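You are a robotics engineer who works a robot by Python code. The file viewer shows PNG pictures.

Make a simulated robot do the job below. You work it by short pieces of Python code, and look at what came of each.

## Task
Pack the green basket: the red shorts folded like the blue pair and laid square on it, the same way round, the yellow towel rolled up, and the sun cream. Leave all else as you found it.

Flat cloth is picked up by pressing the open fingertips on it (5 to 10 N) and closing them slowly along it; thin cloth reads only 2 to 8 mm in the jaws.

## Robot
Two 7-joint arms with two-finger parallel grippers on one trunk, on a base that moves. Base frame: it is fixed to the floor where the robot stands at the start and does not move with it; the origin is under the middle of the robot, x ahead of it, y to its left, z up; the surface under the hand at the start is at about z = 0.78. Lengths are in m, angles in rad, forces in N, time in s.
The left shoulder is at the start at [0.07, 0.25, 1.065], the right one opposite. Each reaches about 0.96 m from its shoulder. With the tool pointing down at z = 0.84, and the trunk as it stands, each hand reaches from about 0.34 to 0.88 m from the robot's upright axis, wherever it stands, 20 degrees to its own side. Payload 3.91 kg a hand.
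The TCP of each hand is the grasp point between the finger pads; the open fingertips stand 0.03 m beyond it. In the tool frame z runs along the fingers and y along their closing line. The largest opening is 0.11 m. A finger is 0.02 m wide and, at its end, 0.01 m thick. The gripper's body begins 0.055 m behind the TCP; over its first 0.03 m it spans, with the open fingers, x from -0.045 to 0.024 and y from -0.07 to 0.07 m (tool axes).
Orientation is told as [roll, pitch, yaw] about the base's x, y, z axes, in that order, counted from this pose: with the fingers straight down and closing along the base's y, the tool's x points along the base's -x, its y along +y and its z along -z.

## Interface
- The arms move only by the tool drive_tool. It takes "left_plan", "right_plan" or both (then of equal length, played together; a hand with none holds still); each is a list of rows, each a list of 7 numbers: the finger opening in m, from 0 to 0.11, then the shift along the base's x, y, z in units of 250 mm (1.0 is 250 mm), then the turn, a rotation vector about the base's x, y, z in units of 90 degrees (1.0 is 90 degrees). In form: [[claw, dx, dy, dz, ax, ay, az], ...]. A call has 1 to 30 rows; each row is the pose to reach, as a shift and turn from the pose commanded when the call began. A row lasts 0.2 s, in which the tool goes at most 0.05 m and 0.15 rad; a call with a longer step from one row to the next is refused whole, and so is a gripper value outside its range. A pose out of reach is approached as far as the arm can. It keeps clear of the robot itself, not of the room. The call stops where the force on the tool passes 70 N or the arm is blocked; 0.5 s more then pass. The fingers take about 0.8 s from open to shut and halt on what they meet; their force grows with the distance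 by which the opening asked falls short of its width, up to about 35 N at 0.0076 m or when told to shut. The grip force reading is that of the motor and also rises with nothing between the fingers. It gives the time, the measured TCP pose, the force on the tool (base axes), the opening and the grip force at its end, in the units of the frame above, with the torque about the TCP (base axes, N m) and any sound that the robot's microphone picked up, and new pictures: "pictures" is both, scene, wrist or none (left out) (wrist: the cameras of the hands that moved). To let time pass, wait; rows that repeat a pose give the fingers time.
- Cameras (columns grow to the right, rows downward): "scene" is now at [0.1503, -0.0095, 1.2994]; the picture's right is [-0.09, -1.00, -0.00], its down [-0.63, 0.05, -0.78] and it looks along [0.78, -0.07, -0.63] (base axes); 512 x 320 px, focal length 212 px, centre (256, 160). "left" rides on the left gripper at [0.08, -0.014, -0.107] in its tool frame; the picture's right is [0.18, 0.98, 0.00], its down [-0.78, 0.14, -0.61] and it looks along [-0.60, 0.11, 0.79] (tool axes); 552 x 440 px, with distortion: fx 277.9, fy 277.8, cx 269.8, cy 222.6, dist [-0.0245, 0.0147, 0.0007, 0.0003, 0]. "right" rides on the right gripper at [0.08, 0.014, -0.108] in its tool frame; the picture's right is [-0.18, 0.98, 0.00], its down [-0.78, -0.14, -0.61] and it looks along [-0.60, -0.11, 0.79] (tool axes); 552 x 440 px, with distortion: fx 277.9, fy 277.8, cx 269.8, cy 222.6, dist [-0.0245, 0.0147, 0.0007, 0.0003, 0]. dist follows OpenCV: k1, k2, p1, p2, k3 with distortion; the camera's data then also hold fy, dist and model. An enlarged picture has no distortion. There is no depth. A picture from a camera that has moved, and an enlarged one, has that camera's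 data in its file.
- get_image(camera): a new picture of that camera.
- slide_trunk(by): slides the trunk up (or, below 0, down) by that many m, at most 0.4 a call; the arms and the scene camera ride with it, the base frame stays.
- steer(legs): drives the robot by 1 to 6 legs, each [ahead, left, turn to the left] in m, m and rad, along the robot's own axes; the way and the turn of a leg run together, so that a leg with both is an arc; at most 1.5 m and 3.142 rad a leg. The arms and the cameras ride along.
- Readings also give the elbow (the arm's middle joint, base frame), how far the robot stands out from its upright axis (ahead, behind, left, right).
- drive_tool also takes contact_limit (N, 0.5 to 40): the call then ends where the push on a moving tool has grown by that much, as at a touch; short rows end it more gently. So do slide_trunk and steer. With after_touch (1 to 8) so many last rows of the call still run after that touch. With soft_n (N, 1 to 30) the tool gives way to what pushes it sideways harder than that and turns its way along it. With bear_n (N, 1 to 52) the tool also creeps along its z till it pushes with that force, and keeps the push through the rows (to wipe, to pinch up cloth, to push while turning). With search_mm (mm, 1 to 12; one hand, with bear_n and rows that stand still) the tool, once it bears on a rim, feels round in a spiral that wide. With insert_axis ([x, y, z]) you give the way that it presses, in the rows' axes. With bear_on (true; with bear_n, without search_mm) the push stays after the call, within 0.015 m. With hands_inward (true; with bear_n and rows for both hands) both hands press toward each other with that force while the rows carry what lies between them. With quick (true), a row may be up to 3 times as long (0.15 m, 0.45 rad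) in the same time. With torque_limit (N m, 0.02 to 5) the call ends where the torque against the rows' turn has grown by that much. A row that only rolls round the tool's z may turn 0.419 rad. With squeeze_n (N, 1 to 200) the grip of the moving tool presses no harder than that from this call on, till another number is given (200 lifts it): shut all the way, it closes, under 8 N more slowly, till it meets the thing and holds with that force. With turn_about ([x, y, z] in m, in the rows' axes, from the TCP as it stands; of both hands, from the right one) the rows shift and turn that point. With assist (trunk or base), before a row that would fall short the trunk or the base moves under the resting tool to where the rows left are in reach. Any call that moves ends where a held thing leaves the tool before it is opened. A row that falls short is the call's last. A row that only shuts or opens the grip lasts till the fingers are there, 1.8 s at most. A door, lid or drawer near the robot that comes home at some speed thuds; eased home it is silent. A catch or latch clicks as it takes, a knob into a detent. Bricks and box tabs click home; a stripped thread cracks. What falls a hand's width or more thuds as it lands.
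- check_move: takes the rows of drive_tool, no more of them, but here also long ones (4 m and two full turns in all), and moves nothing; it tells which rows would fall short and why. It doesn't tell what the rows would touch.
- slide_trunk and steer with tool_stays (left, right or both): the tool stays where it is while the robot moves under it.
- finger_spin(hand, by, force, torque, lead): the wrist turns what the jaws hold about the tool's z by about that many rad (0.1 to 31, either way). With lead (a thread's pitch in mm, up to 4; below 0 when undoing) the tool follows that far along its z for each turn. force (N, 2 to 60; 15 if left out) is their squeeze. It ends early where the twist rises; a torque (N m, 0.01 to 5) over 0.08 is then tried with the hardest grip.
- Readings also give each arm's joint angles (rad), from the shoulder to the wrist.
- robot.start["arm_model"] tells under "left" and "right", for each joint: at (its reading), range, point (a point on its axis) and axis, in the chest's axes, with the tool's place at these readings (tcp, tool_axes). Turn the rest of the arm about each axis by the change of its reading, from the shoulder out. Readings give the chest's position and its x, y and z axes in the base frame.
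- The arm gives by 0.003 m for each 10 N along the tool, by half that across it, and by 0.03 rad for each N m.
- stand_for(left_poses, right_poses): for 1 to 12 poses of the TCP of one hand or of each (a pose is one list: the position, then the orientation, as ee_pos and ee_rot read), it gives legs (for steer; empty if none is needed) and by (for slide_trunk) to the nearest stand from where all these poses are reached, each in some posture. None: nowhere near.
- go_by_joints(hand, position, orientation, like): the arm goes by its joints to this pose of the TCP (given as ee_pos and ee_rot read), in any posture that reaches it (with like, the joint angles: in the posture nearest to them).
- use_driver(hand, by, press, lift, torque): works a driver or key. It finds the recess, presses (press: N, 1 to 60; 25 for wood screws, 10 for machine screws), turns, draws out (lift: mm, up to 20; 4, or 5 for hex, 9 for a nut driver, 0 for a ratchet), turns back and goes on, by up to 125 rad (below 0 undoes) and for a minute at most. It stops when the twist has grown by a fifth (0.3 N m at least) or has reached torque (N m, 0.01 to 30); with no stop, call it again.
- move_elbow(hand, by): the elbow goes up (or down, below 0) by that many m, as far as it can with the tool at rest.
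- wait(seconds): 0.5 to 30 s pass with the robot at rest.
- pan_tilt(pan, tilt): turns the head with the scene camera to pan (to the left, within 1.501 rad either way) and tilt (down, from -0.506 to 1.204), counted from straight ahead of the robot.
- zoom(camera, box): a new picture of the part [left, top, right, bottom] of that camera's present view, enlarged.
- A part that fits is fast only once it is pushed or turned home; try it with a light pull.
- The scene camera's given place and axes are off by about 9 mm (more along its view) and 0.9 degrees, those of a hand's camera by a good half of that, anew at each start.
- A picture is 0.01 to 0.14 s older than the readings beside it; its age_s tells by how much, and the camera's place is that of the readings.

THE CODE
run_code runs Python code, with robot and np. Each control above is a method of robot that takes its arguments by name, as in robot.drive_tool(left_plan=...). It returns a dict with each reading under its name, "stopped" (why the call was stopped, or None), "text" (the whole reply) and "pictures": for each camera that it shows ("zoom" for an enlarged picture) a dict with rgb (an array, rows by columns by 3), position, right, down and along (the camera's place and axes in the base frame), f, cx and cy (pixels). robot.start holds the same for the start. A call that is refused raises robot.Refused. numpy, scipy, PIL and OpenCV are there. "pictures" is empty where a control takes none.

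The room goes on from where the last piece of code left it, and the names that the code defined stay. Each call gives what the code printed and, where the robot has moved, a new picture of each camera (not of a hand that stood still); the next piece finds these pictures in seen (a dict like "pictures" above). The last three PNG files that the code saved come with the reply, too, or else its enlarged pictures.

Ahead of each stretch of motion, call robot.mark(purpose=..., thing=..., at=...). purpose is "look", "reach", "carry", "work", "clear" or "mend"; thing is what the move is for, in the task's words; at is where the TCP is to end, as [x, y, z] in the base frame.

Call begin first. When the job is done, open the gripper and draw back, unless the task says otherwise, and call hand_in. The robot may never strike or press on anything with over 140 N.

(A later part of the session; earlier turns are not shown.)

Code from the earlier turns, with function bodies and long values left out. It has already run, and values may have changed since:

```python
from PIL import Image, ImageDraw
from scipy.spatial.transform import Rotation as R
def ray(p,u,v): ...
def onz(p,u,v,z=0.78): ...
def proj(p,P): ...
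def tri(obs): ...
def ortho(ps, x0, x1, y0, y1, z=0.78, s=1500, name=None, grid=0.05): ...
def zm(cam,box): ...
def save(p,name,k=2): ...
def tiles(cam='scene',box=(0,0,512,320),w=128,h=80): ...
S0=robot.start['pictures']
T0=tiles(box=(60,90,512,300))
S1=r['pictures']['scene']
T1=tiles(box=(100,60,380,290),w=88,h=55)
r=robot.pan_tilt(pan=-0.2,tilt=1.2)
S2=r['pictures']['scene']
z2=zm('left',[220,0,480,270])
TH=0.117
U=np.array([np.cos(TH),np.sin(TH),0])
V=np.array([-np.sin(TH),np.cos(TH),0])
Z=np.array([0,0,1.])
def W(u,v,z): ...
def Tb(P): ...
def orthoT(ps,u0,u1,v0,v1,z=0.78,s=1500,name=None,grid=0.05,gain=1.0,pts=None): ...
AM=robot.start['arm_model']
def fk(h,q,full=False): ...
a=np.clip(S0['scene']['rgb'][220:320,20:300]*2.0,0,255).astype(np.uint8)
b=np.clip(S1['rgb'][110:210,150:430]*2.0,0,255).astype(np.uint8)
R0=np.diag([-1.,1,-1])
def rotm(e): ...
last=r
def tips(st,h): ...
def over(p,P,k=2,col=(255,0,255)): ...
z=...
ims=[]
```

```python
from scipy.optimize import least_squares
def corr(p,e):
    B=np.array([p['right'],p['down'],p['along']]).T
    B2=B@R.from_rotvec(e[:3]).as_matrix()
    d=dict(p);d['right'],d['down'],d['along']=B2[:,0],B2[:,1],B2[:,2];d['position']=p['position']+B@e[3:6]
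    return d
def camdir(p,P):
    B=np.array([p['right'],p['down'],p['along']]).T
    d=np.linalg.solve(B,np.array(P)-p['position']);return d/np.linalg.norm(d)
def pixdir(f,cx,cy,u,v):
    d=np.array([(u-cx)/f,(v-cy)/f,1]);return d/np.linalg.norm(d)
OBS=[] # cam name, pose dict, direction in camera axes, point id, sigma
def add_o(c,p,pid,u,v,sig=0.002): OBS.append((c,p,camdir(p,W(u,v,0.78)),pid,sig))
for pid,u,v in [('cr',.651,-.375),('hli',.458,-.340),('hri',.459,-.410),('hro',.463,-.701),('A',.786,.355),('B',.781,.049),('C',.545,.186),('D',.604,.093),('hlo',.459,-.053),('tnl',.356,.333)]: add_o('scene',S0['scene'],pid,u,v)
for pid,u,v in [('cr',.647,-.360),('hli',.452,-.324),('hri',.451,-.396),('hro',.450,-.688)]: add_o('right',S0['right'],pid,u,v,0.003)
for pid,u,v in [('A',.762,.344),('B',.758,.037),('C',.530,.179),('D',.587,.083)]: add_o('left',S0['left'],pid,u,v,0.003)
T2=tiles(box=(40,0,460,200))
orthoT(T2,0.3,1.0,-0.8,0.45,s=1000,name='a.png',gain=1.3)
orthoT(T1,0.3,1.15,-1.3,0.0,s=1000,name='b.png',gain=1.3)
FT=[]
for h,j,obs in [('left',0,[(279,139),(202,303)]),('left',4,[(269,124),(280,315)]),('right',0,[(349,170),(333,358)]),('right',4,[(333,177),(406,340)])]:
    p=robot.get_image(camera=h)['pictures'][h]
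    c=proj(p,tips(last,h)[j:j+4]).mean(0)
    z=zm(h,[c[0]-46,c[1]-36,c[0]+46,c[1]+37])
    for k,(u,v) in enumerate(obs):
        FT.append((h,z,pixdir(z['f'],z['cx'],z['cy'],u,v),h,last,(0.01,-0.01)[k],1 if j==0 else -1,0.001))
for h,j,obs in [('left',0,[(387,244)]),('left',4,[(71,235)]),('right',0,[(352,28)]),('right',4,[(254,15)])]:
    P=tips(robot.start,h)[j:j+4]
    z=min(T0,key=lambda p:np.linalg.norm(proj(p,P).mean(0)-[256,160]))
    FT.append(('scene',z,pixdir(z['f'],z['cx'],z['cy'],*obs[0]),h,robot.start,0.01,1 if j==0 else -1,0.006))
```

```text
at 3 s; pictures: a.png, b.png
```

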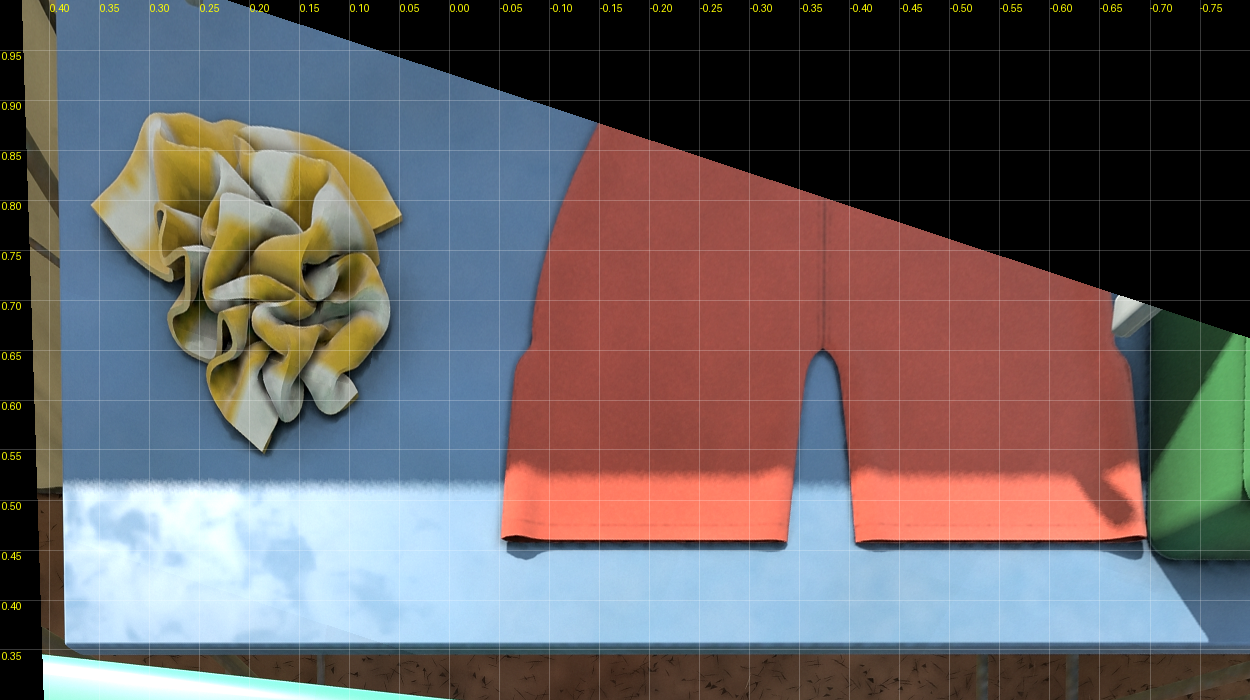

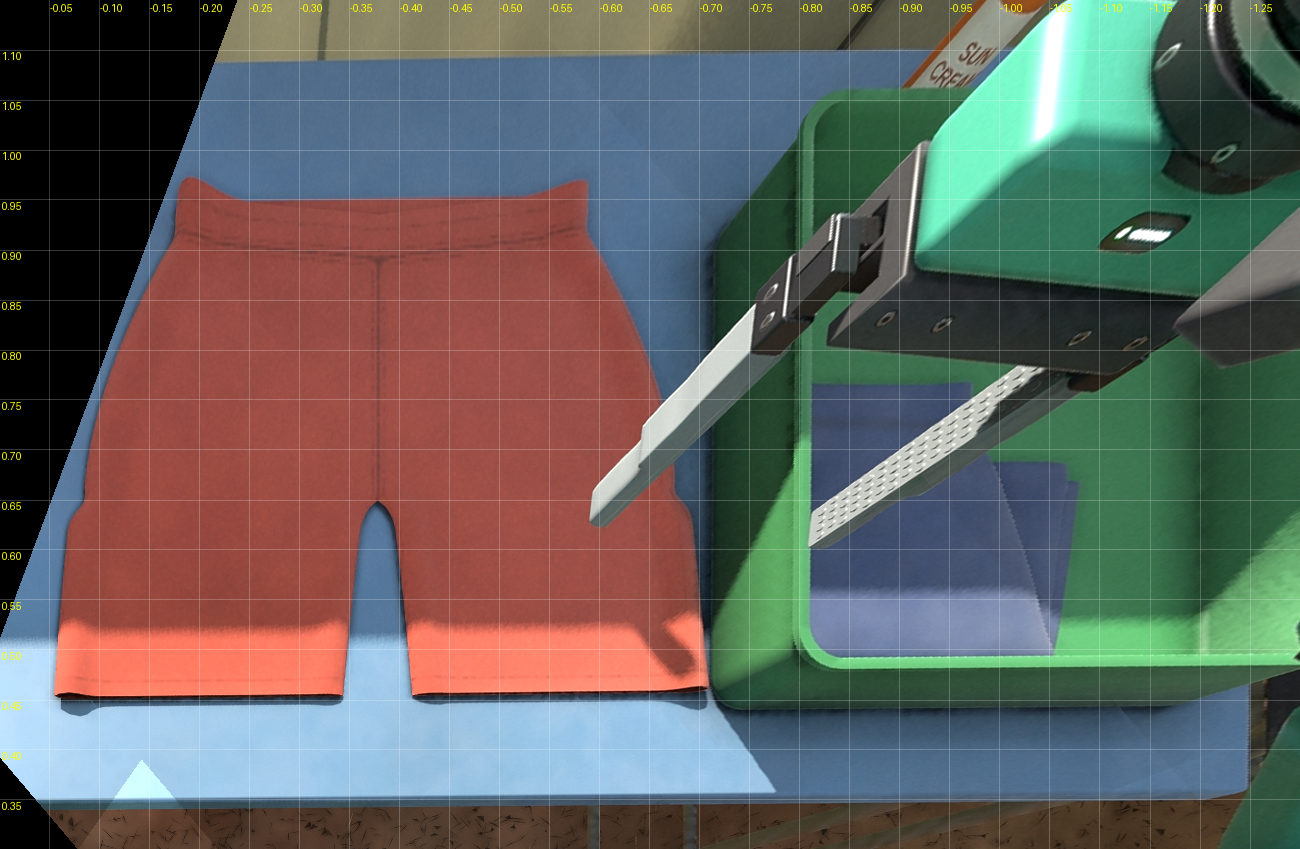

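```python
for pid,u,v in [('cr',.652,-.373),('hli',.459,-.337),('hri',.458,-.405),('hro',.463,-.697),('A',.795,.358),('B',.786,.048),('C',.548,.187),('D',.608,.093),('hlo',.461,-.051),('sh',.358,-.759)]: add_o('scene',S2,pid,u,v)
for pid,u,v in [('cr',.648,-.378),('hli',.455,-.343),('hri',.456,-.413),('hro',.462,-.708),('hlo',.455,-.055),('sh',.358,-.776),('wx',.893,-.379)]: add_o('scene',S1,pid,u,v)
for pid,u,v in [('sh',.359,-.768),('wx',.896,-.376)]: add_o('scene',S0['scene'],pid,u,v)
add_o('right',S0['right'],'sh',.346,-.758,0.004)
def solve():
    ids=sorted(set(o[3] for o in OBS))
    X0=[]
    for i in ids:
        o=[o for o in OBS if o[3]==i][0];p=o[1];d=np.array([p['right'],p['down'],p['along']]).T@o[2]
        X0+=list(p['position']+d*(0.785-p['position'][2])/d[2])
    cams=['scene','left','right']
    def res(x):
        E={c:x[6*i:6*i+6] for i,c in enumerate(cams)};pad=x[18];X=x[19:].reshape(-1,3);out=[]
        for c in cams:
            s=1 if c=='scene' else 0.6
            out+=list(E[c][:3]/(0.011*s))+list(E[c][3:]/(np.array([.005,.005,.008])*s))
        out.append(pad/0.004)
        for c,p,d,pid,sig in OBS: out+=list((camdir(corr(p,E[c]),X[ids.index(pid)])-d)/sig)
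        for c,p,d,h,st,xx,s,sig in FT:
            P=np.array(st[h+'_ee_pos'])+rotm(st[h+'_ee_rot'])@np.array([xx,s*(st[h+'_width']/2+pad),0.03])
            out+=list((camdir(corr(p,E[c]),P)-d)/(sig*2 if c!='scene' else sig))
        for i,pid in enumerate(ids):
            if pid in ZP: out.append((X[i,2]-ZP[pid][0])/ZP[pid][1])
        return np.array(out)
    s=least_squares(res,np.r_[np.zeros(19),X0],loss='soft_l1')
    E={c:s.x[6*i:6*i+6] for i,c in enumerate(cams)}
    print(E,s.x[18],s.cost)
    return E,{i:Tb(X) for i,X in zip(ids,s.x[19:].reshape(-1,3))}
ZP={'tnl':(0.78,0.005),'sh':(0.78,0.005),'cr':(0.787,0.005),'hli':(0.787,0.005),'hri':(0.787,0.005),'wx':(0.787,0.005)}
E,PT=solve()
for k,v in PT.items(): print(k,v)
def C(p,cam): return [corr(q,E[cam]) for q in p] if isinstance(p,list) else corr(p,E[cam])
orthoT(C(T0,'scene'),0.3,1.15,-0.8,0.45,z=0.788,s=1000,name='a.png',gain=1.3)
```

```text
{'scene': array([-0.0082,  0.0107,  0.0073, -0.0021,  0.005 , -0.0006]), 'left': array([ 0.0003,  0.0043, -0.0024,  0.0013,  0.0001,  0.0014]), 'right': array([ 0.0167, -0.0008, -0.    , -0.0075, -0.0012,  0.0018])} 0.002920034559827067 14.322570964370666
A [0.7464 0.3281 0.8016]
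B [0.7508 0.0408 0.791 ]
C [0.5304 0.1786 0.7859]
D [0.5863 0.0857 0.7868]
cr [ 0.6244 -0.3677  0.7882]
hli [ 0.4391 -0.3325  0.7875]
hlo [ 0.4439 -0.0529  0.7863]
hri [ 0.4397 -0.4018  0.7853]
hro [ 0.4365 -0.6798  0.7917]
sh [ 0.3392 -0.7563  0.7825]
tnl [0.3512 0.33   0.78  ]
wx [ 0.8607 -0.3718  0.7866]
at 3 s; pictures: a.png
```

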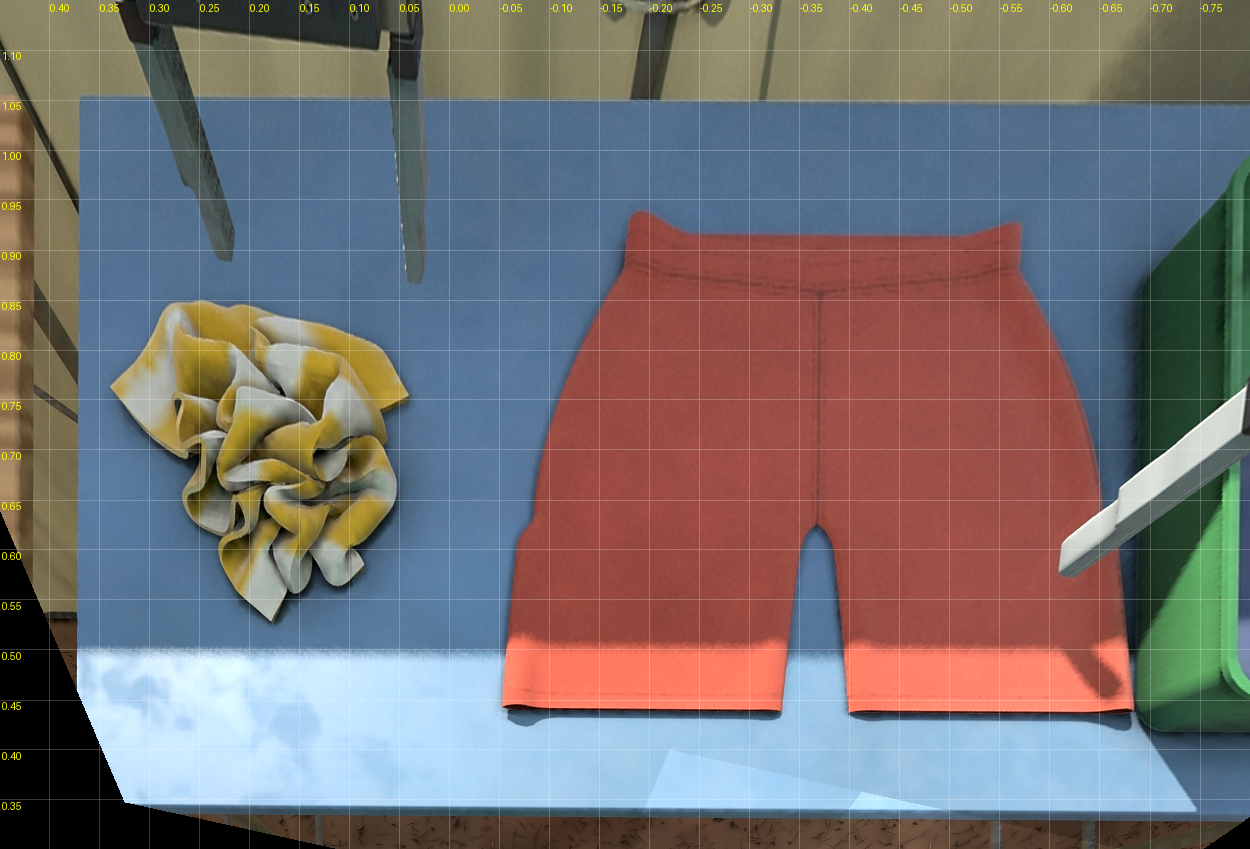

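```python
def Rt(yaw=0,pitch=0,roll=0):
    # table frame: yaw about z, pitch>0 = fingers point away (far), roll>0 = fingers point left
    return R.from_euler('z',TH).as_matrix()@R.from_euler('x',roll).as_matrix()@R.from_euler('y',-pitch).as_matrix()@R.from_euler('z',yaw).as_matrix()@R0
def rod(a,t):
    K=np.array([[0,-a[2],a[1]],[a[2],0,-a[0]],[-a[1],a[0],0]]);return np.eye(3)+np.sin(t)*K+(1-np.cos(t))*K@K
MD={h:(np.array(AM[h]['axis'])/np.linalg.norm(AM[h]['axis'],axis=1)[:,None],np.array(AM[h]['point']),np.array(AM[h]['at']),np.array(AM[h]['range'])) for h in AM}
def fk(h,q,full=False):
    ax0,p0,at,_=MD[h];Rm=np.eye(3);t=np.zeros(3);pts=np.zeros((7,3));ax=np.zeros((7,3))
    for i in range(7):
        pts[i]=Rm@p0[i]+t;ax[i]=Rm@ax0[i];Ri=rod(ax0[i],q[i]-at[i]);t=t+Rm@(p0[i]-Ri@p0[i]);Rm=Rm@Ri
    P=Rm@np.array(AM[h]['tcp'])+t;A=Rm@np.array(AM[h]['tool_axes']).T
    return (P,A,pts,ax) if full else (P,A)
def ik(h,P,A,q0,it=60):
    q=np.array(q0,float);rg=MD[h][3];lo,hi=rg[:,0]+0.01,rg[:,1]-0.01;lo=lo.copy();lo[3]=0.2
    for k in range(it):
        p,a,pts,ax=fk(h,q,True)
        e=np.r_[P-p,0.3*R.from_matrix(A@a.T).as_rotvec()]
        if np.linalg.norm(e)<5e-4: break
        J=np.vstack([np.cross(ax,p-pts).T,0.3*ax.T]);w=np.ones(7)
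        for _ in range(3):
            Jw=J*w;dq=w*(Jw.T@np.linalg.solve(Jw@Jw.T+4e-4*np.eye(6),e))
            b=((q<=lo+1e-6)&(dq<0))|((q>=hi-1e-6)&(dq>0))
            if not b.any():break
            w[b]=0
        dq*=min(1,0.3/np.abs(dq).max());q=np.clip(q+dq,lo,hi)
    return q,np.linalg.norm(e)
def toChest(stand,P,A):
    u0,v0,ph,dz=stand;Rz=R.from_euler('z',TH+ph).as_matrix()
    return Rz.T@(P-W(u0,v0,1.0605+dz))-[0.007,0,0],Rz.T@A
def balls(h,q):
    P,A,pts,ax=fk(h,q,True);o=[]
    for a,b,r_,n in[(pts[1],pts[3],0.06,8),(pts[3],pts[5],0.05,8),(pts[5],P-A[:,2]*0.1,0.05,3),(P-A[:,2]*.08+A[:,1]*.045,P-A[:,2]*.08-A[:,1]*.045,0.04,3),(P-A[:,2]*.03,P+A[:,2]*.02,0.025,2)]:
        o+=[np.r_[a+(b-a)*t,r_] for t in np.linspace(0,1,n)]
    o.append(np.r_[P+A@[0.085,0,-0.115],0.03])
    return np.array(o)
def gap(ql,qr):
    a=balls('left',ql);b=balls('right',qr)
    return (np.linalg.norm(a[:,None,:3]-b[None,:,:3],axis=2)-a[:,None,3]-b[None,:,3]).min()
QL=np.array(robot.start['left_joint angles']);QR=np.array(robot.start['right_joint angles'])
def test(stand,L,Rr,ql=QL,qr=QR):
    ql,el=ik('left',*toChest(stand,*L),ql);qr,er=ik('right',*toChest(stand,*Rr),qr)
    return el,er,gap(ql,qr),ql,qr
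import itertools
for name,L,Rr,vs in [('start',(W(.885,-.21,.81),Rt(pitch=0.25)),(W(.47,-.07,.81),Rt()),[-.25,-.2,-.15,-.1,-.05,0,.05]),('end',(W(.88,-.54,.82),Rt(pitch=.25)),(W(.465,-.655,.82),Rt()),[-.5,-.4,-.3,-.2,-.1])]:
    out=[]
    for st in itertools.product([0.04,0.08],vs,[-.7,-.5,-.3,0],[0,0.1,0.2]):
        el,er,g,ql,qr=test(st,L,Rr)
        if el<.002 and er<.002: out.append((round(g,3),st,round(ql[3],2),round(qr[3],2)))
    out.sort(reverse=True);print(name,len(out))
    for o in out[:25]:print(o)
```

```text
start 79
(np.float64(0.133), (0.08, 0.05, -0.7, 0.2), np.float64(0.79), np.float64(1.58))
(np.float64(0.131), (0.08, 0, -0.7, 0.2), np.float64(0.97), np.float64(1.53))
(np.float64(0.128), (0.08, 0.05, -0.7, 0.1), np.float64(1.0), np.float64(1.72))
(np.float64(0.123), (0.08, -0.05, -0.7, 0.2), np.float64(1.11), np.float64(1.46))
(np.float64(0.12), (0.08, 0.05, -0.7, 0), np.float64(1.09), np.float64(1.8))
(np.float64(0.112), (0.08, -0.1, -0.7, 0.2), np.float64(1.22), np.float64(1.38))
(np.float64(0.111), (0.08, 0, -0.7, 0.1), np.float64(1.15), np.float64(1.67))
(np.float64(0.106), (0.08, 0.05, -0.5, 0), np.float64(0.77), np.float64(1.94))
(np.float64(0.102), (0.08, -0.05, -0.5, 0.2), np.float64(0.83), np.float64(1.6))
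(np.float64(0.101), (0.08, 0, -0.5, 0.1), np.float64(0.86), np.float64(1.81))
(np.float64(0.101), (0.08, 0, -0.5, 0), np.float64(0.97), np.float64(1.89))
(np.float64(0.099), (0.08, 0, -0.5, 0.2), np.float64(0.62), np.float64(1.67))
(np.float64(0.099), (0.04, 0, -0.7, 0.2), np.float64(0.75), np.float64(1.39))
(np.float64(0.099), (0.04, -0.05, -0.7, 0.2), np.float64(0.92), np.float64(1.32))
(np.float64(0.098), (0.08, 0, -0.7, 0), np.float64(1.24), np.float64(1.75))
(np.float64(0.098), (0.04, 0.05, -0.7, 0.1), np.float64(0.78), np.float64(1.58))
(np.float64(0.097), (0.08, 0.05, -0.5, 0.1), np.float64(0.63), np.float64(1.86))
(np.float64(0.097), (0.04, 0.05, -0.7, 0), np.float64(0.9), np.float64(1.66))
(np.float64(0.096), (0.08, -0.1, -0.5, 0.2), np.float64(0.98), np.float64(1.51))
(np.float64(0.093), (0.08, -0.05, -0.7, 0.1), np.float64(1.28), np.float64(1.61))
(np.float64(0.091), (0.08, -0.05, -0.5, 0.1), np.float64(1.03), np.float64(1.74))
(np.float64(0.091), (0.04, 0, -0.7, 0.1), np.float64(0.97), np.float64(1.53))
(np.float64(0.089), (0.04, 0.05, -0.7, 0.2), np.float64(0.5), np.float64(1.44))
(np.float64(0.085), (0.08, -0.15, -0.5, 0.2), np.float64(1.1), np.float64(1.4))
(np.float64(0.083), (0.04, 0, -0.7, 0), np.float64(1.07), np.float64(1.61))
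end 54
(np.float64(0.243), (0.08, -0.5, -0.7, 0.2), np.float64(1.37), np.float64(1.64))
(np.float64(0.243), (0.04, -0.2, -0.7, 0), np.float64(0.52), np.float64(1.57))
(np.float64(0.242), (0.08, -0.2, -0.7, 0.2), np.float64(0.33), np.float64(1.5))
(np.float64(0.242), (0.08, -0.2, -0.7, 0.1), np.float64(0.68), np.float64(1.63))
(np.float64(0.242), (0.08, -0.2, -0.7, 0), np.float64(0.81), np.float64(1.7))
(np.float64(0.242), (0.08, -0.3, -0.5, 0.2), np.float64(0.52), np.float64(1.78))
(np.float64(0.242), (0.08, -0.3, -0.5, 0.1), np.float64(0.78), np.float64(1.92))
(np.float64(0.242), (0.08, -0.3, -0.5, 0), np.float64(0.89), np.float64(1.99))
(np.float64(0.242), (0.08, -0.3, -0.7, 0.2), np.float64(0.92), np.float64(1.61))
(np.float64(0.242), (0.08, -0.3, -0.7, 0.1), np.float64(1.1), np.float64(1.75))
(np.float64(0.242), (0.08, -0.3, -0.7, 0), np.float64(1.18), np.float64(1.82))
(np.float64(0.242), (0.08, -0.4, -0.3, 0.1), np.float64(0.81), np.float64(2.1))
(np.float64(0.242), (0.08, -0.4, -0.3, 0), np.float64(0.91), np.float64(2.18))
(np.float64(0.242), (0.08, -0.4, -0.5, 0.2), np.float64(0.95), np.float64(1.81))
(np.float64(0.242), (0.08, -0.4, -0.5, 0.1), np.float64(1.12), np.float64(1.95))
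(np.float64(0.242), (0.08, -0.4, -0.5, 0), np.float64(1.2), np.float64(2.02))
(np.float64(0.242), (0.08, -0.4, -0.7, 0.2), np.float64(1.2), np.float64(1.66))
(np.float64(0.242), (0.08, -0.4, -0.7, 0.1), np.float64(1.35), np.float64(1.79))
(np.float64(0.242), (0.08, -0.4, -0.7, 0), np.float64(1.42), np.float64(1.86))
(np.float64(0.242), (0.08, -0.5, -0.3, 0.2), np.float64(0.91), np.float64(1.92))
(np.float64(0.242), (0.08, -0.5, -0.3, 0.1), np.float64(1.09), np.float64(2.06))
(np.float64(0.242), (0.08, -0.5, -0.3, 0), np.float64(1.17), np.float64(2.14))
(np.float64(0.242), (0.08, -0.5, -0.5, 0.2), np.float64(1.18), np.float64(1.78))
(np.float64(0.242), (0.08, -0.5, -0.5, 0.1), np.float64(1.33), np.float64(1.92))
(np.float64(0.242), (0.08, -0.5, -0.5, 0), np.float64(1.4), np.float64(1.99))
at 3 s; pictures: none, as the robot has not moved
```

```python
def foldpath(n=8,pl=0.3):
    out=[]
    for t in np.linspace(0,1,n+1):
        a=np.pi*t;s=(1-np.cos(a))/2
        out.append(((W(.885-.004*s,-.21-.33*s,.81+.115*np.sin(a)),Rt(pitch=pl)),(W(.47-.005*s,-.08-.575*s,.81+.19*np.sin(a)),Rt())))
    return out
out=[]
for st in itertools.product([0.06,0.09],[-.28,-.24,-.2,-.16,-.12],[-.9,-.75,-.6,-.45],[0.05,0.12,0.2]):
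    ql,qr=QL,QR;g0=1;ok=True;e4=9
    for L,Rr in foldpath(6):
        el,er,g,ql,qr=test(st,L,Rr,ql,qr);g0=min(g0,g);e4=min(e4,ql[3])
        if el>.002 or er>.002: ok=False;break
    if ok: out.append((round(float(g0),3),st,round(float(e4),2)))
out.sort(reverse=True)
for o in out[:30]:print(o)
```

```text
at 3 s; pictures: none, as the robot has not moved
```

```python
for st in [(0.08,-.22,-.7,0.1),(0.08,-.25,-.9,0.1),(0.08,-.25,-.6,0.15)]:
    ql,qr=QL,QR;print(st)
    for L,Rr in foldpath(6):
        el,er,g,ql,qr=test(st,L,Rr,ql,qr);print(round(el,3),round(er,3),round(g,3),ql.round(2),qr.round(2))
```

```text
(0.08, -0.22, -0.7, 0.1)
0.0 0.118 0.116 [ 0.93  1.15 -1.15  1.57  1.04 -1.27  1.15] [ 0.81 -0.39 -1.64  1.51 -2.19  1.8  -1.81]
0.0 0.105 0.089 [ 1.02  1.14 -1.12  1.6   1.07 -1.4   1.15] [ 1.02 -0.39 -1.47  1.61 -2.02  1.87 -1.73]
0.0 0.0 0.068 [ 1.12  1.01 -1.11  1.55  1.06 -1.53  1.18] [ 1.18 -0.39 -1.34  1.67 -1.92  1.97 -1.89]
0.0 0.0 0.167 [ 1.2   0.82 -1.12  1.42  1.01 -1.59  1.21] [ 1.24 -0.08 -1.23  1.83 -1.81  2.   -2.04]
0.0 0.0 0.236 [ 1.24  0.62 -1.16  1.21  0.96 -1.57  1.21] [ 1.22  0.22 -1.18  1.86 -1.83  1.95 -2.32]
0.0 0.0 0.237 [ 1.24  0.44 -1.19  0.99  0.92 -1.48  1.19] [ 1.14  0.41 -1.21  1.77 -1.93  1.81 -2.6 ]
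0.0 0.0 0.239 [ 1.2   0.35 -1.21  0.82  0.89 -1.37  1.16] [ 1.04  0.45 -1.27  1.65 -2.04  1.65 -2.73]
(0.08, -0.25, -0.9, 0.1)
0.0 0.161 0.126 [ 0.79  1.54 -1.22  1.7   1.18 -1.02  1.22] [ 0.44 -0.39 -1.7   1.6  -2.55  1.86 -2.09]
0.0 0.154 0.038 [ 0.87  1.55 -1.15  1.75  1.22 -1.18  1.2 ] [ 0.65 -0.39 -1.59  1.86 -2.4   2.   -2.01]
0.0 0.092 0.078 [ 0.96  1.43 -1.07  1.73  1.19 -1.37  1.23] [ 0.99 -0.39 -1.35  1.81 -2.06  2.   -2.04]
0.0 0.0 0.119 [ 1.04  1.22 -1.04  1.64  1.11 -1.53  1.27] [ 1.24 -0.34 -1.28  1.67 -1.87  1.99 -2.14]
0.0 0.0 0.236 [ 1.09  1.02 -1.06  1.49  1.03 -1.57  1.29] [ 1.23 -0.06 -1.24  1.7  -1.88  1.94 -2.4 ]
0.0 0.0 0.237 [ 1.1   0.85 -1.1   1.32  0.96 -1.52  1.29] [ 1.18  0.12 -1.28  1.62 -1.96  1.81 -2.65]
0.0 0.0 0.239 [ 1.06  0.77 -1.12  1.2   0.92 -1.42  1.29] [ 1.08  0.17 -1.35  1.5  -2.06  1.65 -2.78]
(0.08, -0.25, -0.6, 0.15)
0.0 0.106 0.128 [ 0.91  1.01 -1.18  1.45  0.99 -1.2   1.09] [ 0.74 -0.39 -1.66  1.4  -2.29  1.73 -1.83]
0.0 0.08 0.085 [ 0.99  1.01 -1.16  1.51  1.01 -1.32  1.1 ] [ 0.79 -0.39 -1.44  1.56 -2.29  1.93 -1.84]
0.0 0.0 0.082 [ 1.08  0.9  -1.15  1.48  1.   -1.44  1.13] [ 1.01 -0.36 -1.36  1.68 -2.09  2.   -1.88]
0.0 0.0 0.169 [ 1.16  0.72 -1.17  1.35  0.97 -1.5   1.16] [ 1.12 -0.04 -1.26  1.88 -1.93  2.   -1.97]
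0.0 0.0 0.236 [ 1.2   0.51 -1.19  1.14  0.92 -1.48  1.17] [ 1.1   0.29 -1.2   1.94 -1.93  1.93 -2.24]
0.0 0.0 0.237 [ 1.2   0.33 -1.22  0.88  0.89 -1.38  1.14] [ 1.02  0.49 -1.21  1.86 -2.01  1.77 -2.51]
0.0 0.0 0.239 [ 1.16  0.21 -1.24  0.66  0.87 -1.25  1.09] [ 0.92  0.53 -1.27  1.71 -2.12  1.59 -2.65]
at 3 s; pictures: none, as the robot has not moved
```

```python
out=[]
for u0,v0,ph,dz in itertools.product([0.05,0.08],[-.14,-.1,-.06,-.02],[-.5,-.4,-.3],[0,0.08,0.16]):
    A=(u0,v0,ph,dz);B=(u0,v0-.25,ph,dz);pl=0.25
    seq=[(A,(.885,-.19,.81),(.47,-.07,.81)),(A,(.885,-.21,.86),(.47,-.12,.91)),(A,(.885,-.25,.9),(.47,-.245,1.0)),(B,(.88,-.54,.85),(.465,-.6,.92)),(B,(.88,-.56,.82),(.465,-.655,.82))]
    ql,qr=QL,QR;g0=1;ok=True;e4=9;q2=9
    for st,a,b in seq:
        el,er,g,ql,qr=test(st,(W(*a),Rt(pitch=pl)),(W(*b),Rt()),ql,qr);g0=min(g0,g);e4=min(e4,ql[3]);q2=min(q2,qr[1])
        if el>.002 or er>.002: ok=False;break
    if ok: out.append((round(float(g0),3),A,round(float(e4),2),round(float(q2),2)))
out.sort(reverse=True)
for o in out[:30]:print(o)
print(robot.check_move(left_plan=[[0.11,0.1,0,0,0,0,0]]))
```

```text
(0.117, (0.08, -0.02, -0.5, 0.16), 0.2, -0.01)
(0.111, (0.08, -0.02, -0.5, 0.08), 0.54, -0.02)
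(0.109, (0.08, -0.06, -0.5, 0.16), 0.6, -0.11)
(0.106, (0.08, -0.02, -0.5, 0), 0.65, -0.04)
(0.1, (0.08, -0.02, -0.4, 0), 0.25, 0.06)
(0.099, (0.08, -0.1, -0.5, 0.16), 0.8, -0.2)
(0.096, (0.08, -0.06, -0.5, 0.08), 0.77, -0.12)
(0.092, (0.08, -0.06, -0.4, 0.08), 0.52, -0.02)
(0.09, (0.08, -0.1, -0.4, 0.16), 0.57, -0.11)
(0.09, (0.05, -0.02, -0.5, 0), 0.33, -0.06)
(0.089, (0.08, -0.06, -0.4, 0), 0.63, -0.04)
(0.089, (0.08, -0.06, -0.5, 0), 0.85, -0.14)
(0.089, (0.05, -0.06, -0.5, 0.16), 0.2, -0.14)
(0.087, (0.08, -0.14, -0.5, 0.16), 0.94, -0.3)
(0.081, (0.08, -0.06, -0.3, 0), 0.22, 0.06)
(0.081, (0.05, -0.06, -0.5, 0.08), 0.55, -0.14)
(0.081, (0.05, -0.1, -0.5, 0.16), 0.58, -0.23)
(0.08, (0.08, -0.1, -0.4, 0.08), 0.75, -0.12)
(0.079, (0.08, -0.1, -0.5, 0.08), 0.93, -0.22)
(0.079, (0.08, -0.14, -0.4, 0.16), 0.77, -0.21)
(0.078, (0.05, -0.06, -0.5, 0), 0.65, -0.16)
(0.071, (0.08, -0.1, -0.3, 0.08), 0.49, -0.03)
(0.071, (0.08, -0.1, -0.3, 0), 0.61, -0.04)
(0.071, (0.08, -0.1, -0.4, 0), 0.83, -0.14)
(0.071, (0.08, -0.14, -0.3, 0.16), 0.53, -0.12)
(0.071, (0.05, -0.06, -0.4, 0), 0.29, -0.05)
(0.071, (0.05, -0.14, -0.5, 0.16), 0.77, -0.33)
(0.069, (0.08, -0.1, -0.5, 0), 1.0, -0.24)
(0.069, (0.05, -0.1, -0.5, 0.08), 0.76, -0.24)
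(0.062, (0.08, -0.14, -0.4, 0.08), 0.91, -0.22)
{'stopped': None, 'text': 'every row is in reach', 'every row is in reach': '', 'pictures': {}}
at 3 s; pictures: scene
```

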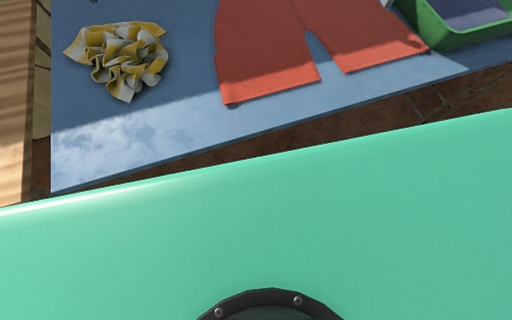

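```python
from scipy.interpolate import PchipInterpolator
from scipy.spatial.transform import Slerp
S=dict(last)
def upd(r):
    for k,v in r.items():
        if k not in('pictures','text'): S[k]=v
    return r
def pose(h): return np.array(S[h+'_ee_pos']),rotm(S[h+'_ee_rot'])
def stand():
    x,y,a=S['robot x, y, heading'];t=Tb([x,y,0]);return np.array([t[0],t[1],a-TH,S['chest position'][2]-1.0648])
def show(r=None):
    if r is not None and r.get('stopped'): print('STOPPED',r['stopped'])
    if r is not None:
        ex=[l for l in r['text'].split('\n') if not l.startswith(('left_','right_','time','trunk travel','robot x','stands out','chest','head pan'))]
        if ex: print(ex)
    for h in('left','right'):
        P,A=pose(h);e=R.from_matrix(R.from_euler('z',-TH).as_matrix()@A@R0.T).as_euler('xyz')
        print(h,Tb(P),'rpy',e.round(2),'w',S[h+'_width'],'g',S[h+'_grasp_force'],'F',S[h+'_wrist_force'],'q',np.round(S[h+'_joint angles'],2))
    print('t',S['time'],'stand',stand())
def leg(u,v,ph):
    x,y,a=S['robot x, y, heading'];d=W(u,v,0)[:2]-[x,y];t=TH+ph-a;m=a+t/2
    k=1 if abs(t)<1e-6 else (t/2)/np.sin(t/2)
    return [float(k*(d[0]*np.cos(m)+d[1]*np.sin(m))),float(k*(-d[0]*np.sin(m)+d[1]*np.cos(m))),float(t)]
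CL={'left':0.11,'right':0.11}
def plan(L=None,Rr=None,step=0.04,rot=0.13,n=None,ease=True,smooth=True):
    # waypoints: ((u,v,z), rotation matrix or None, opening or None)
    tr={}
    for h,w in(('left',L),('right',Rr)):
        if w is None: continue
        P0,A0=pose(h);Ps=[P0];As=[A0];Cs=[CL[h]]
        for p,a,c in w:
            Ps.append(Ps[-1] if p is None else W(*p));As.append(As[-1] if a is None else a);Cs.append(Cs[-1] if c is None else c)
        tr[h]=(np.array(Ps),R.from_matrix(np.array(As)),np.array(Cs))
    seg=np.max([np.maximum(np.maximum(np.linalg.norm(np.diff(P,axis=0),axis=1)/step,(A[1:]*A[:-1].inv()).magnitude()/rot),0.2) for P,A,c in tr.values()],0)
    T=np.r_[0,np.cumsum(seg)]
    N=n or max(1,int(np.ceil(T[-1]+(1.5 if ease else 0))))
    while True:
        w=np.ones(N)
        if ease and N>=4: w[0]=w[-1]=0.4;w[1]=w[-2]=0.85
        ts=np.minimum(np.cumsum(w)/w.sum()*T[-1],T[-1]);out={};ok=True
        for h,(P,A,c) in tr.items():
            pp=PchipInterpolator(T,P)(ts) if smooth and len(T)>2 else np.stack([np.interp(ts,T,P[:,i]) for i in range(3)],1)
            aa=Slerp(T,A)(ts);cc=np.interp(ts,T,c)
            if np.linalg.norm(np.diff(np.vstack([P[0],pp]),axis=0),axis=1).max()>max(0.049,step*1.2): ok=False
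            al=R.concatenate([A[0:1],aa])
            if (al[1:]*al[:-1].inv()).magnitude().max()>max(0.147,rot*1.1): ok=False
            out[h+'_plan']=np.c_[np.clip(cc,0,0.11),(pp-P[0])/0.25,(aa*A[0].inv()).as_rotvec()/(np.pi/2)].round(5).tolist()
        if ok: return out
        N+=1
def chk(pl):
    n=len(list(pl.values())[0]);idx=np.unique(np.linspace(0,n-1,min(n,30)).round().astype(int))
    t=robot.check_move(**{k:[v[i] for i in idx] for k,v in pl.items()})['text'];print(n,'rows:',t);return t.startswith('every')
def run(pl,**kw):
    n=len(list(pl.values())[0])
    for a in range(0,n,30):
        q={}
        for k,v in pl.items():
            v=np.array(v);c=v[a:a+30].copy()
            if a:
                c[:,1:4]-=v[a-1,1:4];c[:,4:]=(R.from_rotvec(c[:,4:]*np.pi/2)*R.from_rotvec(v[a-1,4:]*np.pi/2).inv()).as_rotvec()/(np.pi/2)
            q[k]=c.tolist()
        r=upd(robot.drive_tool(**q,**kw))
        for k in q: CL[k[:-5]]=q[k][-1][0]
        if r['stopped']: break
    return r
def view(u0,u1,v0,v1,name,z=0.788,s=1200,gain=1.3,cam='scene',pts=None,tw=None):
    p=C(robot.get_image(camera=cam)['pictures'][cam],cam)
    g=np.array([W(u,v,z) for u in np.linspace(u0,u1,8) for v in np.linspace(v0,v1,8)]);uv=proj(p,g);uv=uv[uv[:,0]>-9000]
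    Wd,H=(512,320) if cam=='scene' else (552,440)
    b=(int(max(0,uv[:,0].min()-4)),int(max(0,uv[:,1].min()-4)),int(min(Wd,uv[:,0].max()+4)),int(min(H,uv[:,1].max()+4)))
    T=C(tiles(cam,b,*(tw or ((128,80) if cam=='scene' else (184,147)))),cam)
    orthoT(T,u0,u1,v0,v1,z=z,s=s,name=name,gain=gain,pts=pts);return T
robot.mark(purpose='reach',thing='red shorts',at=W(.885,-.2,.9).tolist())
r=upd(robot.slide_trunk(by=0.08))
r=upd(robot.steer(legs=[leg(0.075,-0.08,-0.45)]));show(r)
r=upd(robot.pan_tilt(pan=-0.1,tilt=0.8))
T3=view(0.3,1.1,-1.3,0.05,'a.png',s=1000)
T3r=view(0.3,1.1,-1.3,-0.4,'b.png',cam='right',z=0.795)
```

```text
left [ 0.6836 -0.2144  1.0804] rpy [-0.   -0.   -0.45] w 0.11 g 0.1 F [0.5, 0.8, -0.1] q [ 1.47  0.52 -1.09  1.64  1.5  -2.    1.08]
right [ 0.3135 -0.6095  1.1171] rpy [ 0.   -0.   -0.45] w 0.11 g 0.0 F [0.2, 0.1, 0.4] q [ 1.52  1.23 -1.01  2.09 -1.32  2.01 -2.23]
t 5.9 stand [ 0.077  -0.086  -0.449   0.0775]
at 7 s; pictures: scene, right, left, a.png, b.png
```

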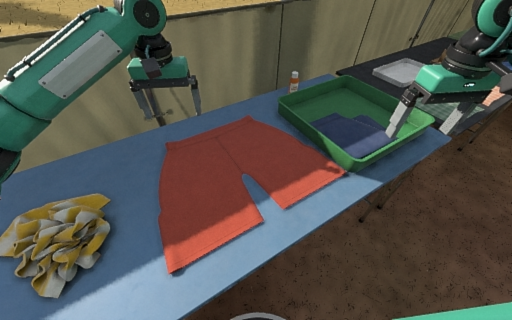

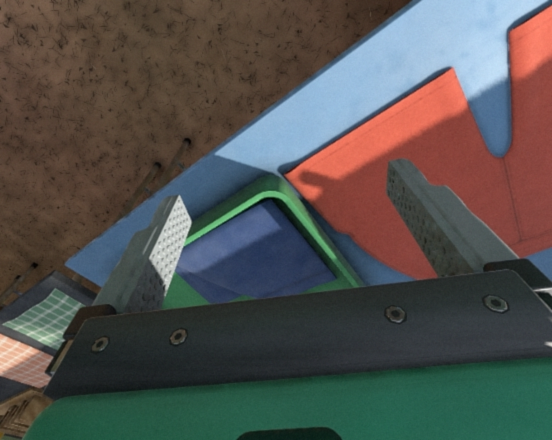

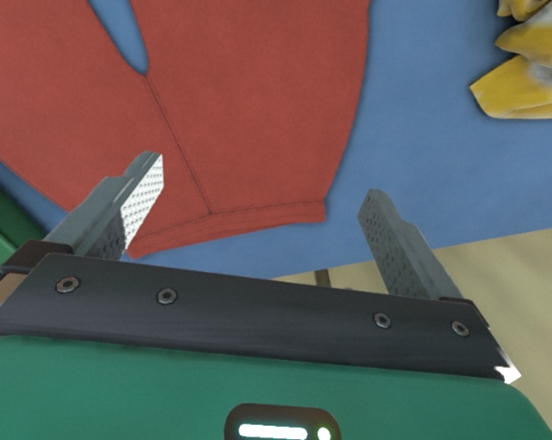

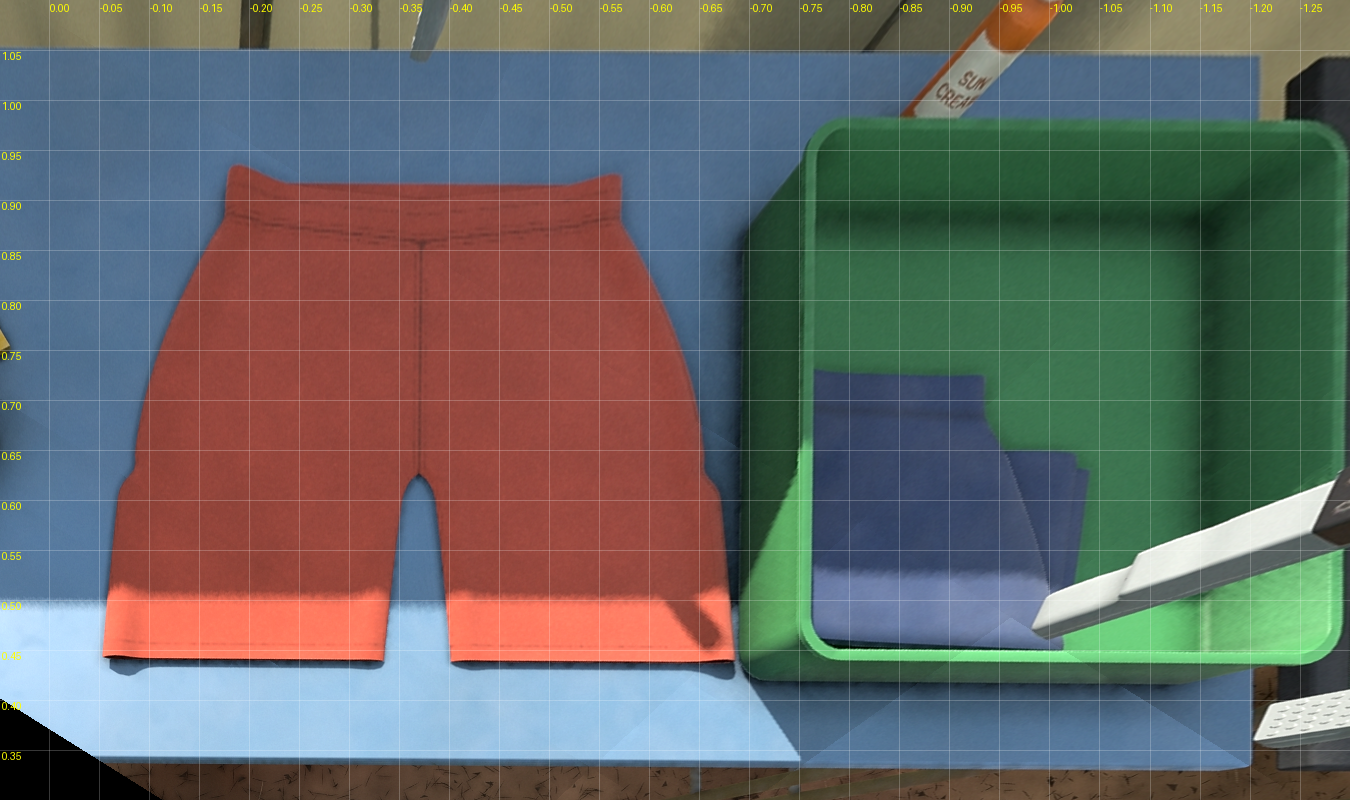

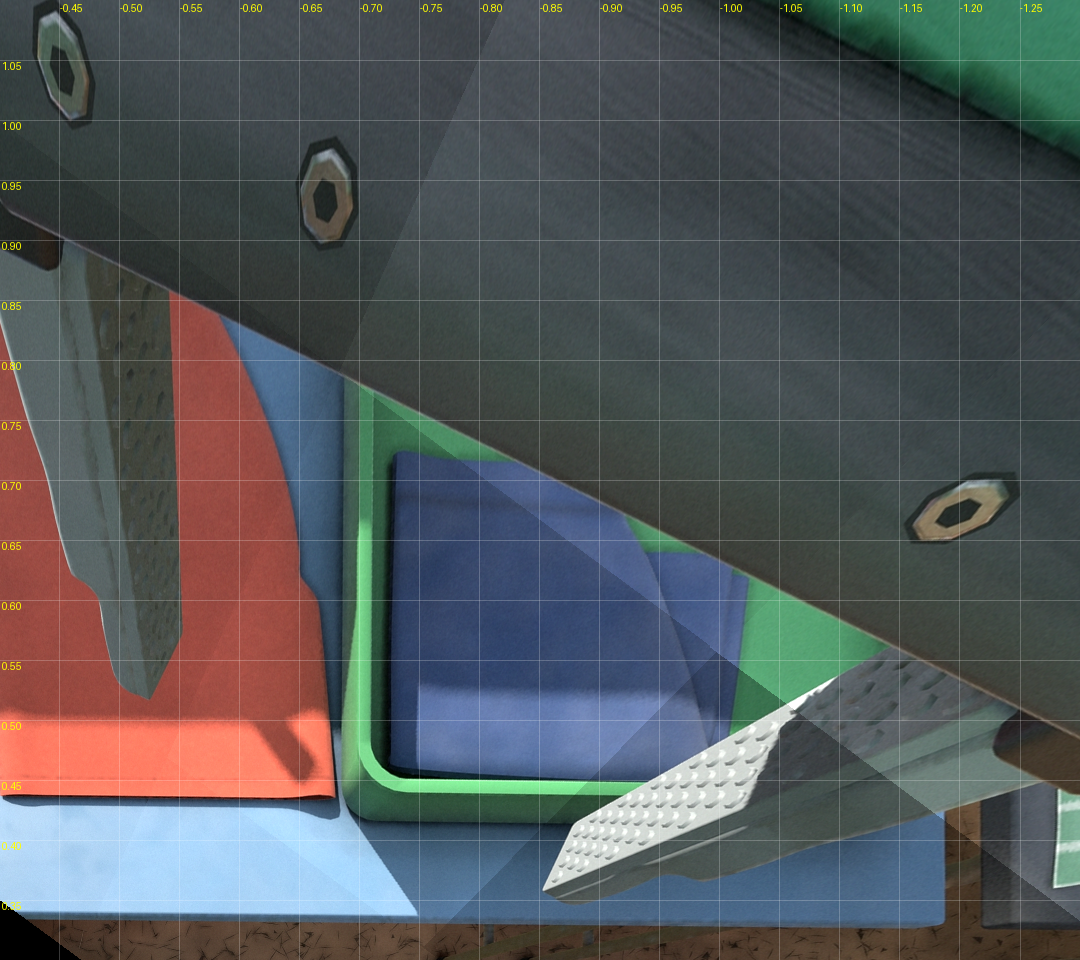

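```python
zs=C(zm('scene',[300,102,400,164]),'scene');zr=C(zm('right',[180,175,350,311]),'right');zl=C(zm('left',[250,140,380,244]),'left')
def gam(p,g=0.65): return (255*(p['rgb']/255.)**g).astype(np.uint8)
save(gam(zs),'a.png',2.5);save(gam(zr),'b.png',2);
T3l=view(0.6,1.05,-0.65,0.1,'c.png',cam='left',z=0.788)
```

```text
at 7 s; pictures: a.png, b.png, c.png
```

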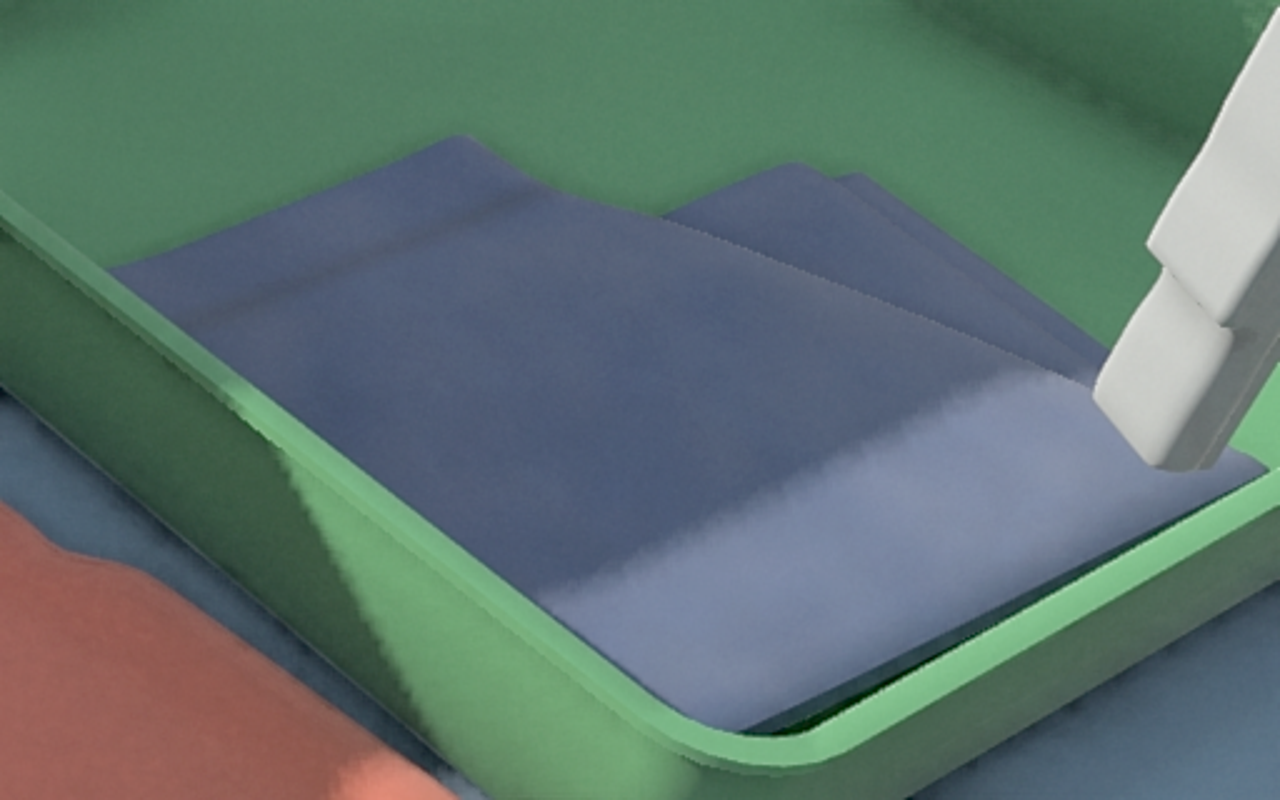

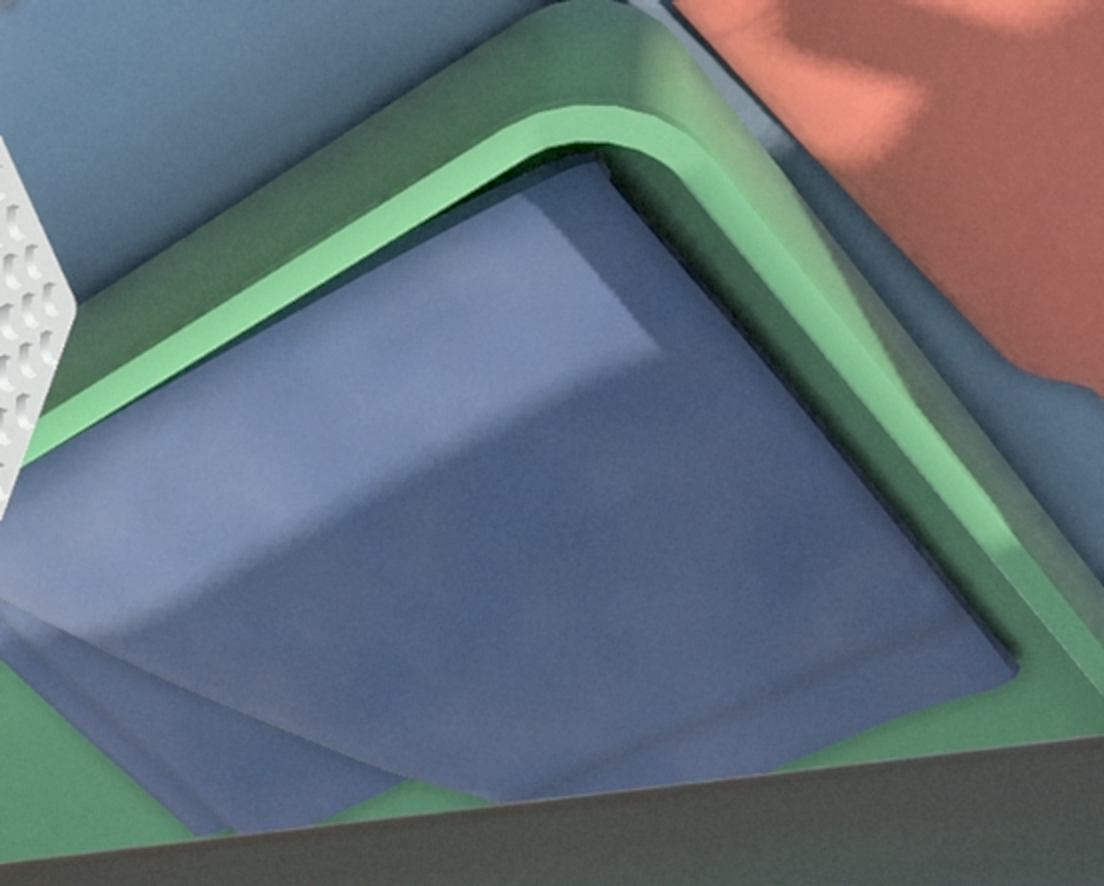

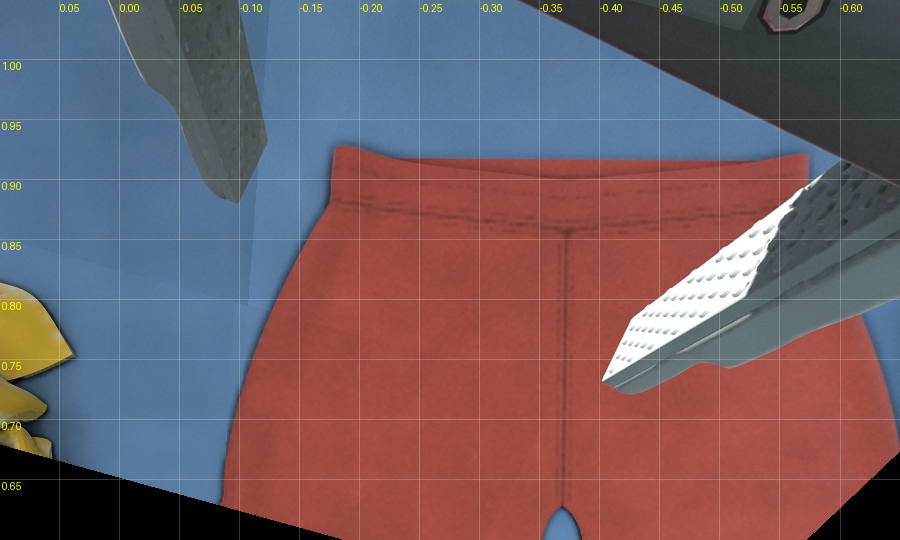

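```python
pl=plan(L=[((.86,-.2,.93),Rt(pitch=.2,yaw=-.1),.07),((.882,-.199,.845),Rt(pitch=.25),.06)],
        Rr=[((.44,-.17,.95),Rt(yaw=-.1),.07),((.467,-.079,.845),Rt(),.06)],step=0.045)
if chk(pl):
    robot.mark(purpose='reach',thing='red shorts',at=W(.467,-.079,.845).tolist())
    r=run(pl);show(r)
    view(0.8,1.0,-0.32,-0.08,'a.png',cam='left',z=0.79,s=3000,pts=[Tb(p) for p in tips(S,'left')])
    view(0.38,0.58,-0.2,0.04,'b.png',cam='right',z=0.79,s=3000,pts=[Tb(p) for p in tips(S,'right')])
```

```text
16 rows: every row is in reach
["left joints allow a turn about the tool's z of: [4.014, -1.92]", "right joints allow a turn about the tool's z of: [4.887, -1.222]"]
left [ 0.881  -0.1976  0.8453] rpy [-0.   -0.25  0.  ] w 0.0597 g 0.1 F [0.2, 0.2, -0.2] q [ 1.36  0.51 -1.48  1.15  1.18 -1.37  1.12]
right [ 0.4656 -0.0778  0.847 ] rpy [-0.01  0.    0.01] w 0.0595 g 0.0 F [0.2, -0.1, 0.1] q [ 1.41 -0.14 -1.72  1.78 -1.76  1.48 -1.66]
t 11.9 stand [ 0.0771 -0.086  -0.449   0.0779]
at 12 s; pictures: scene, right, left, a.png, b.png
```

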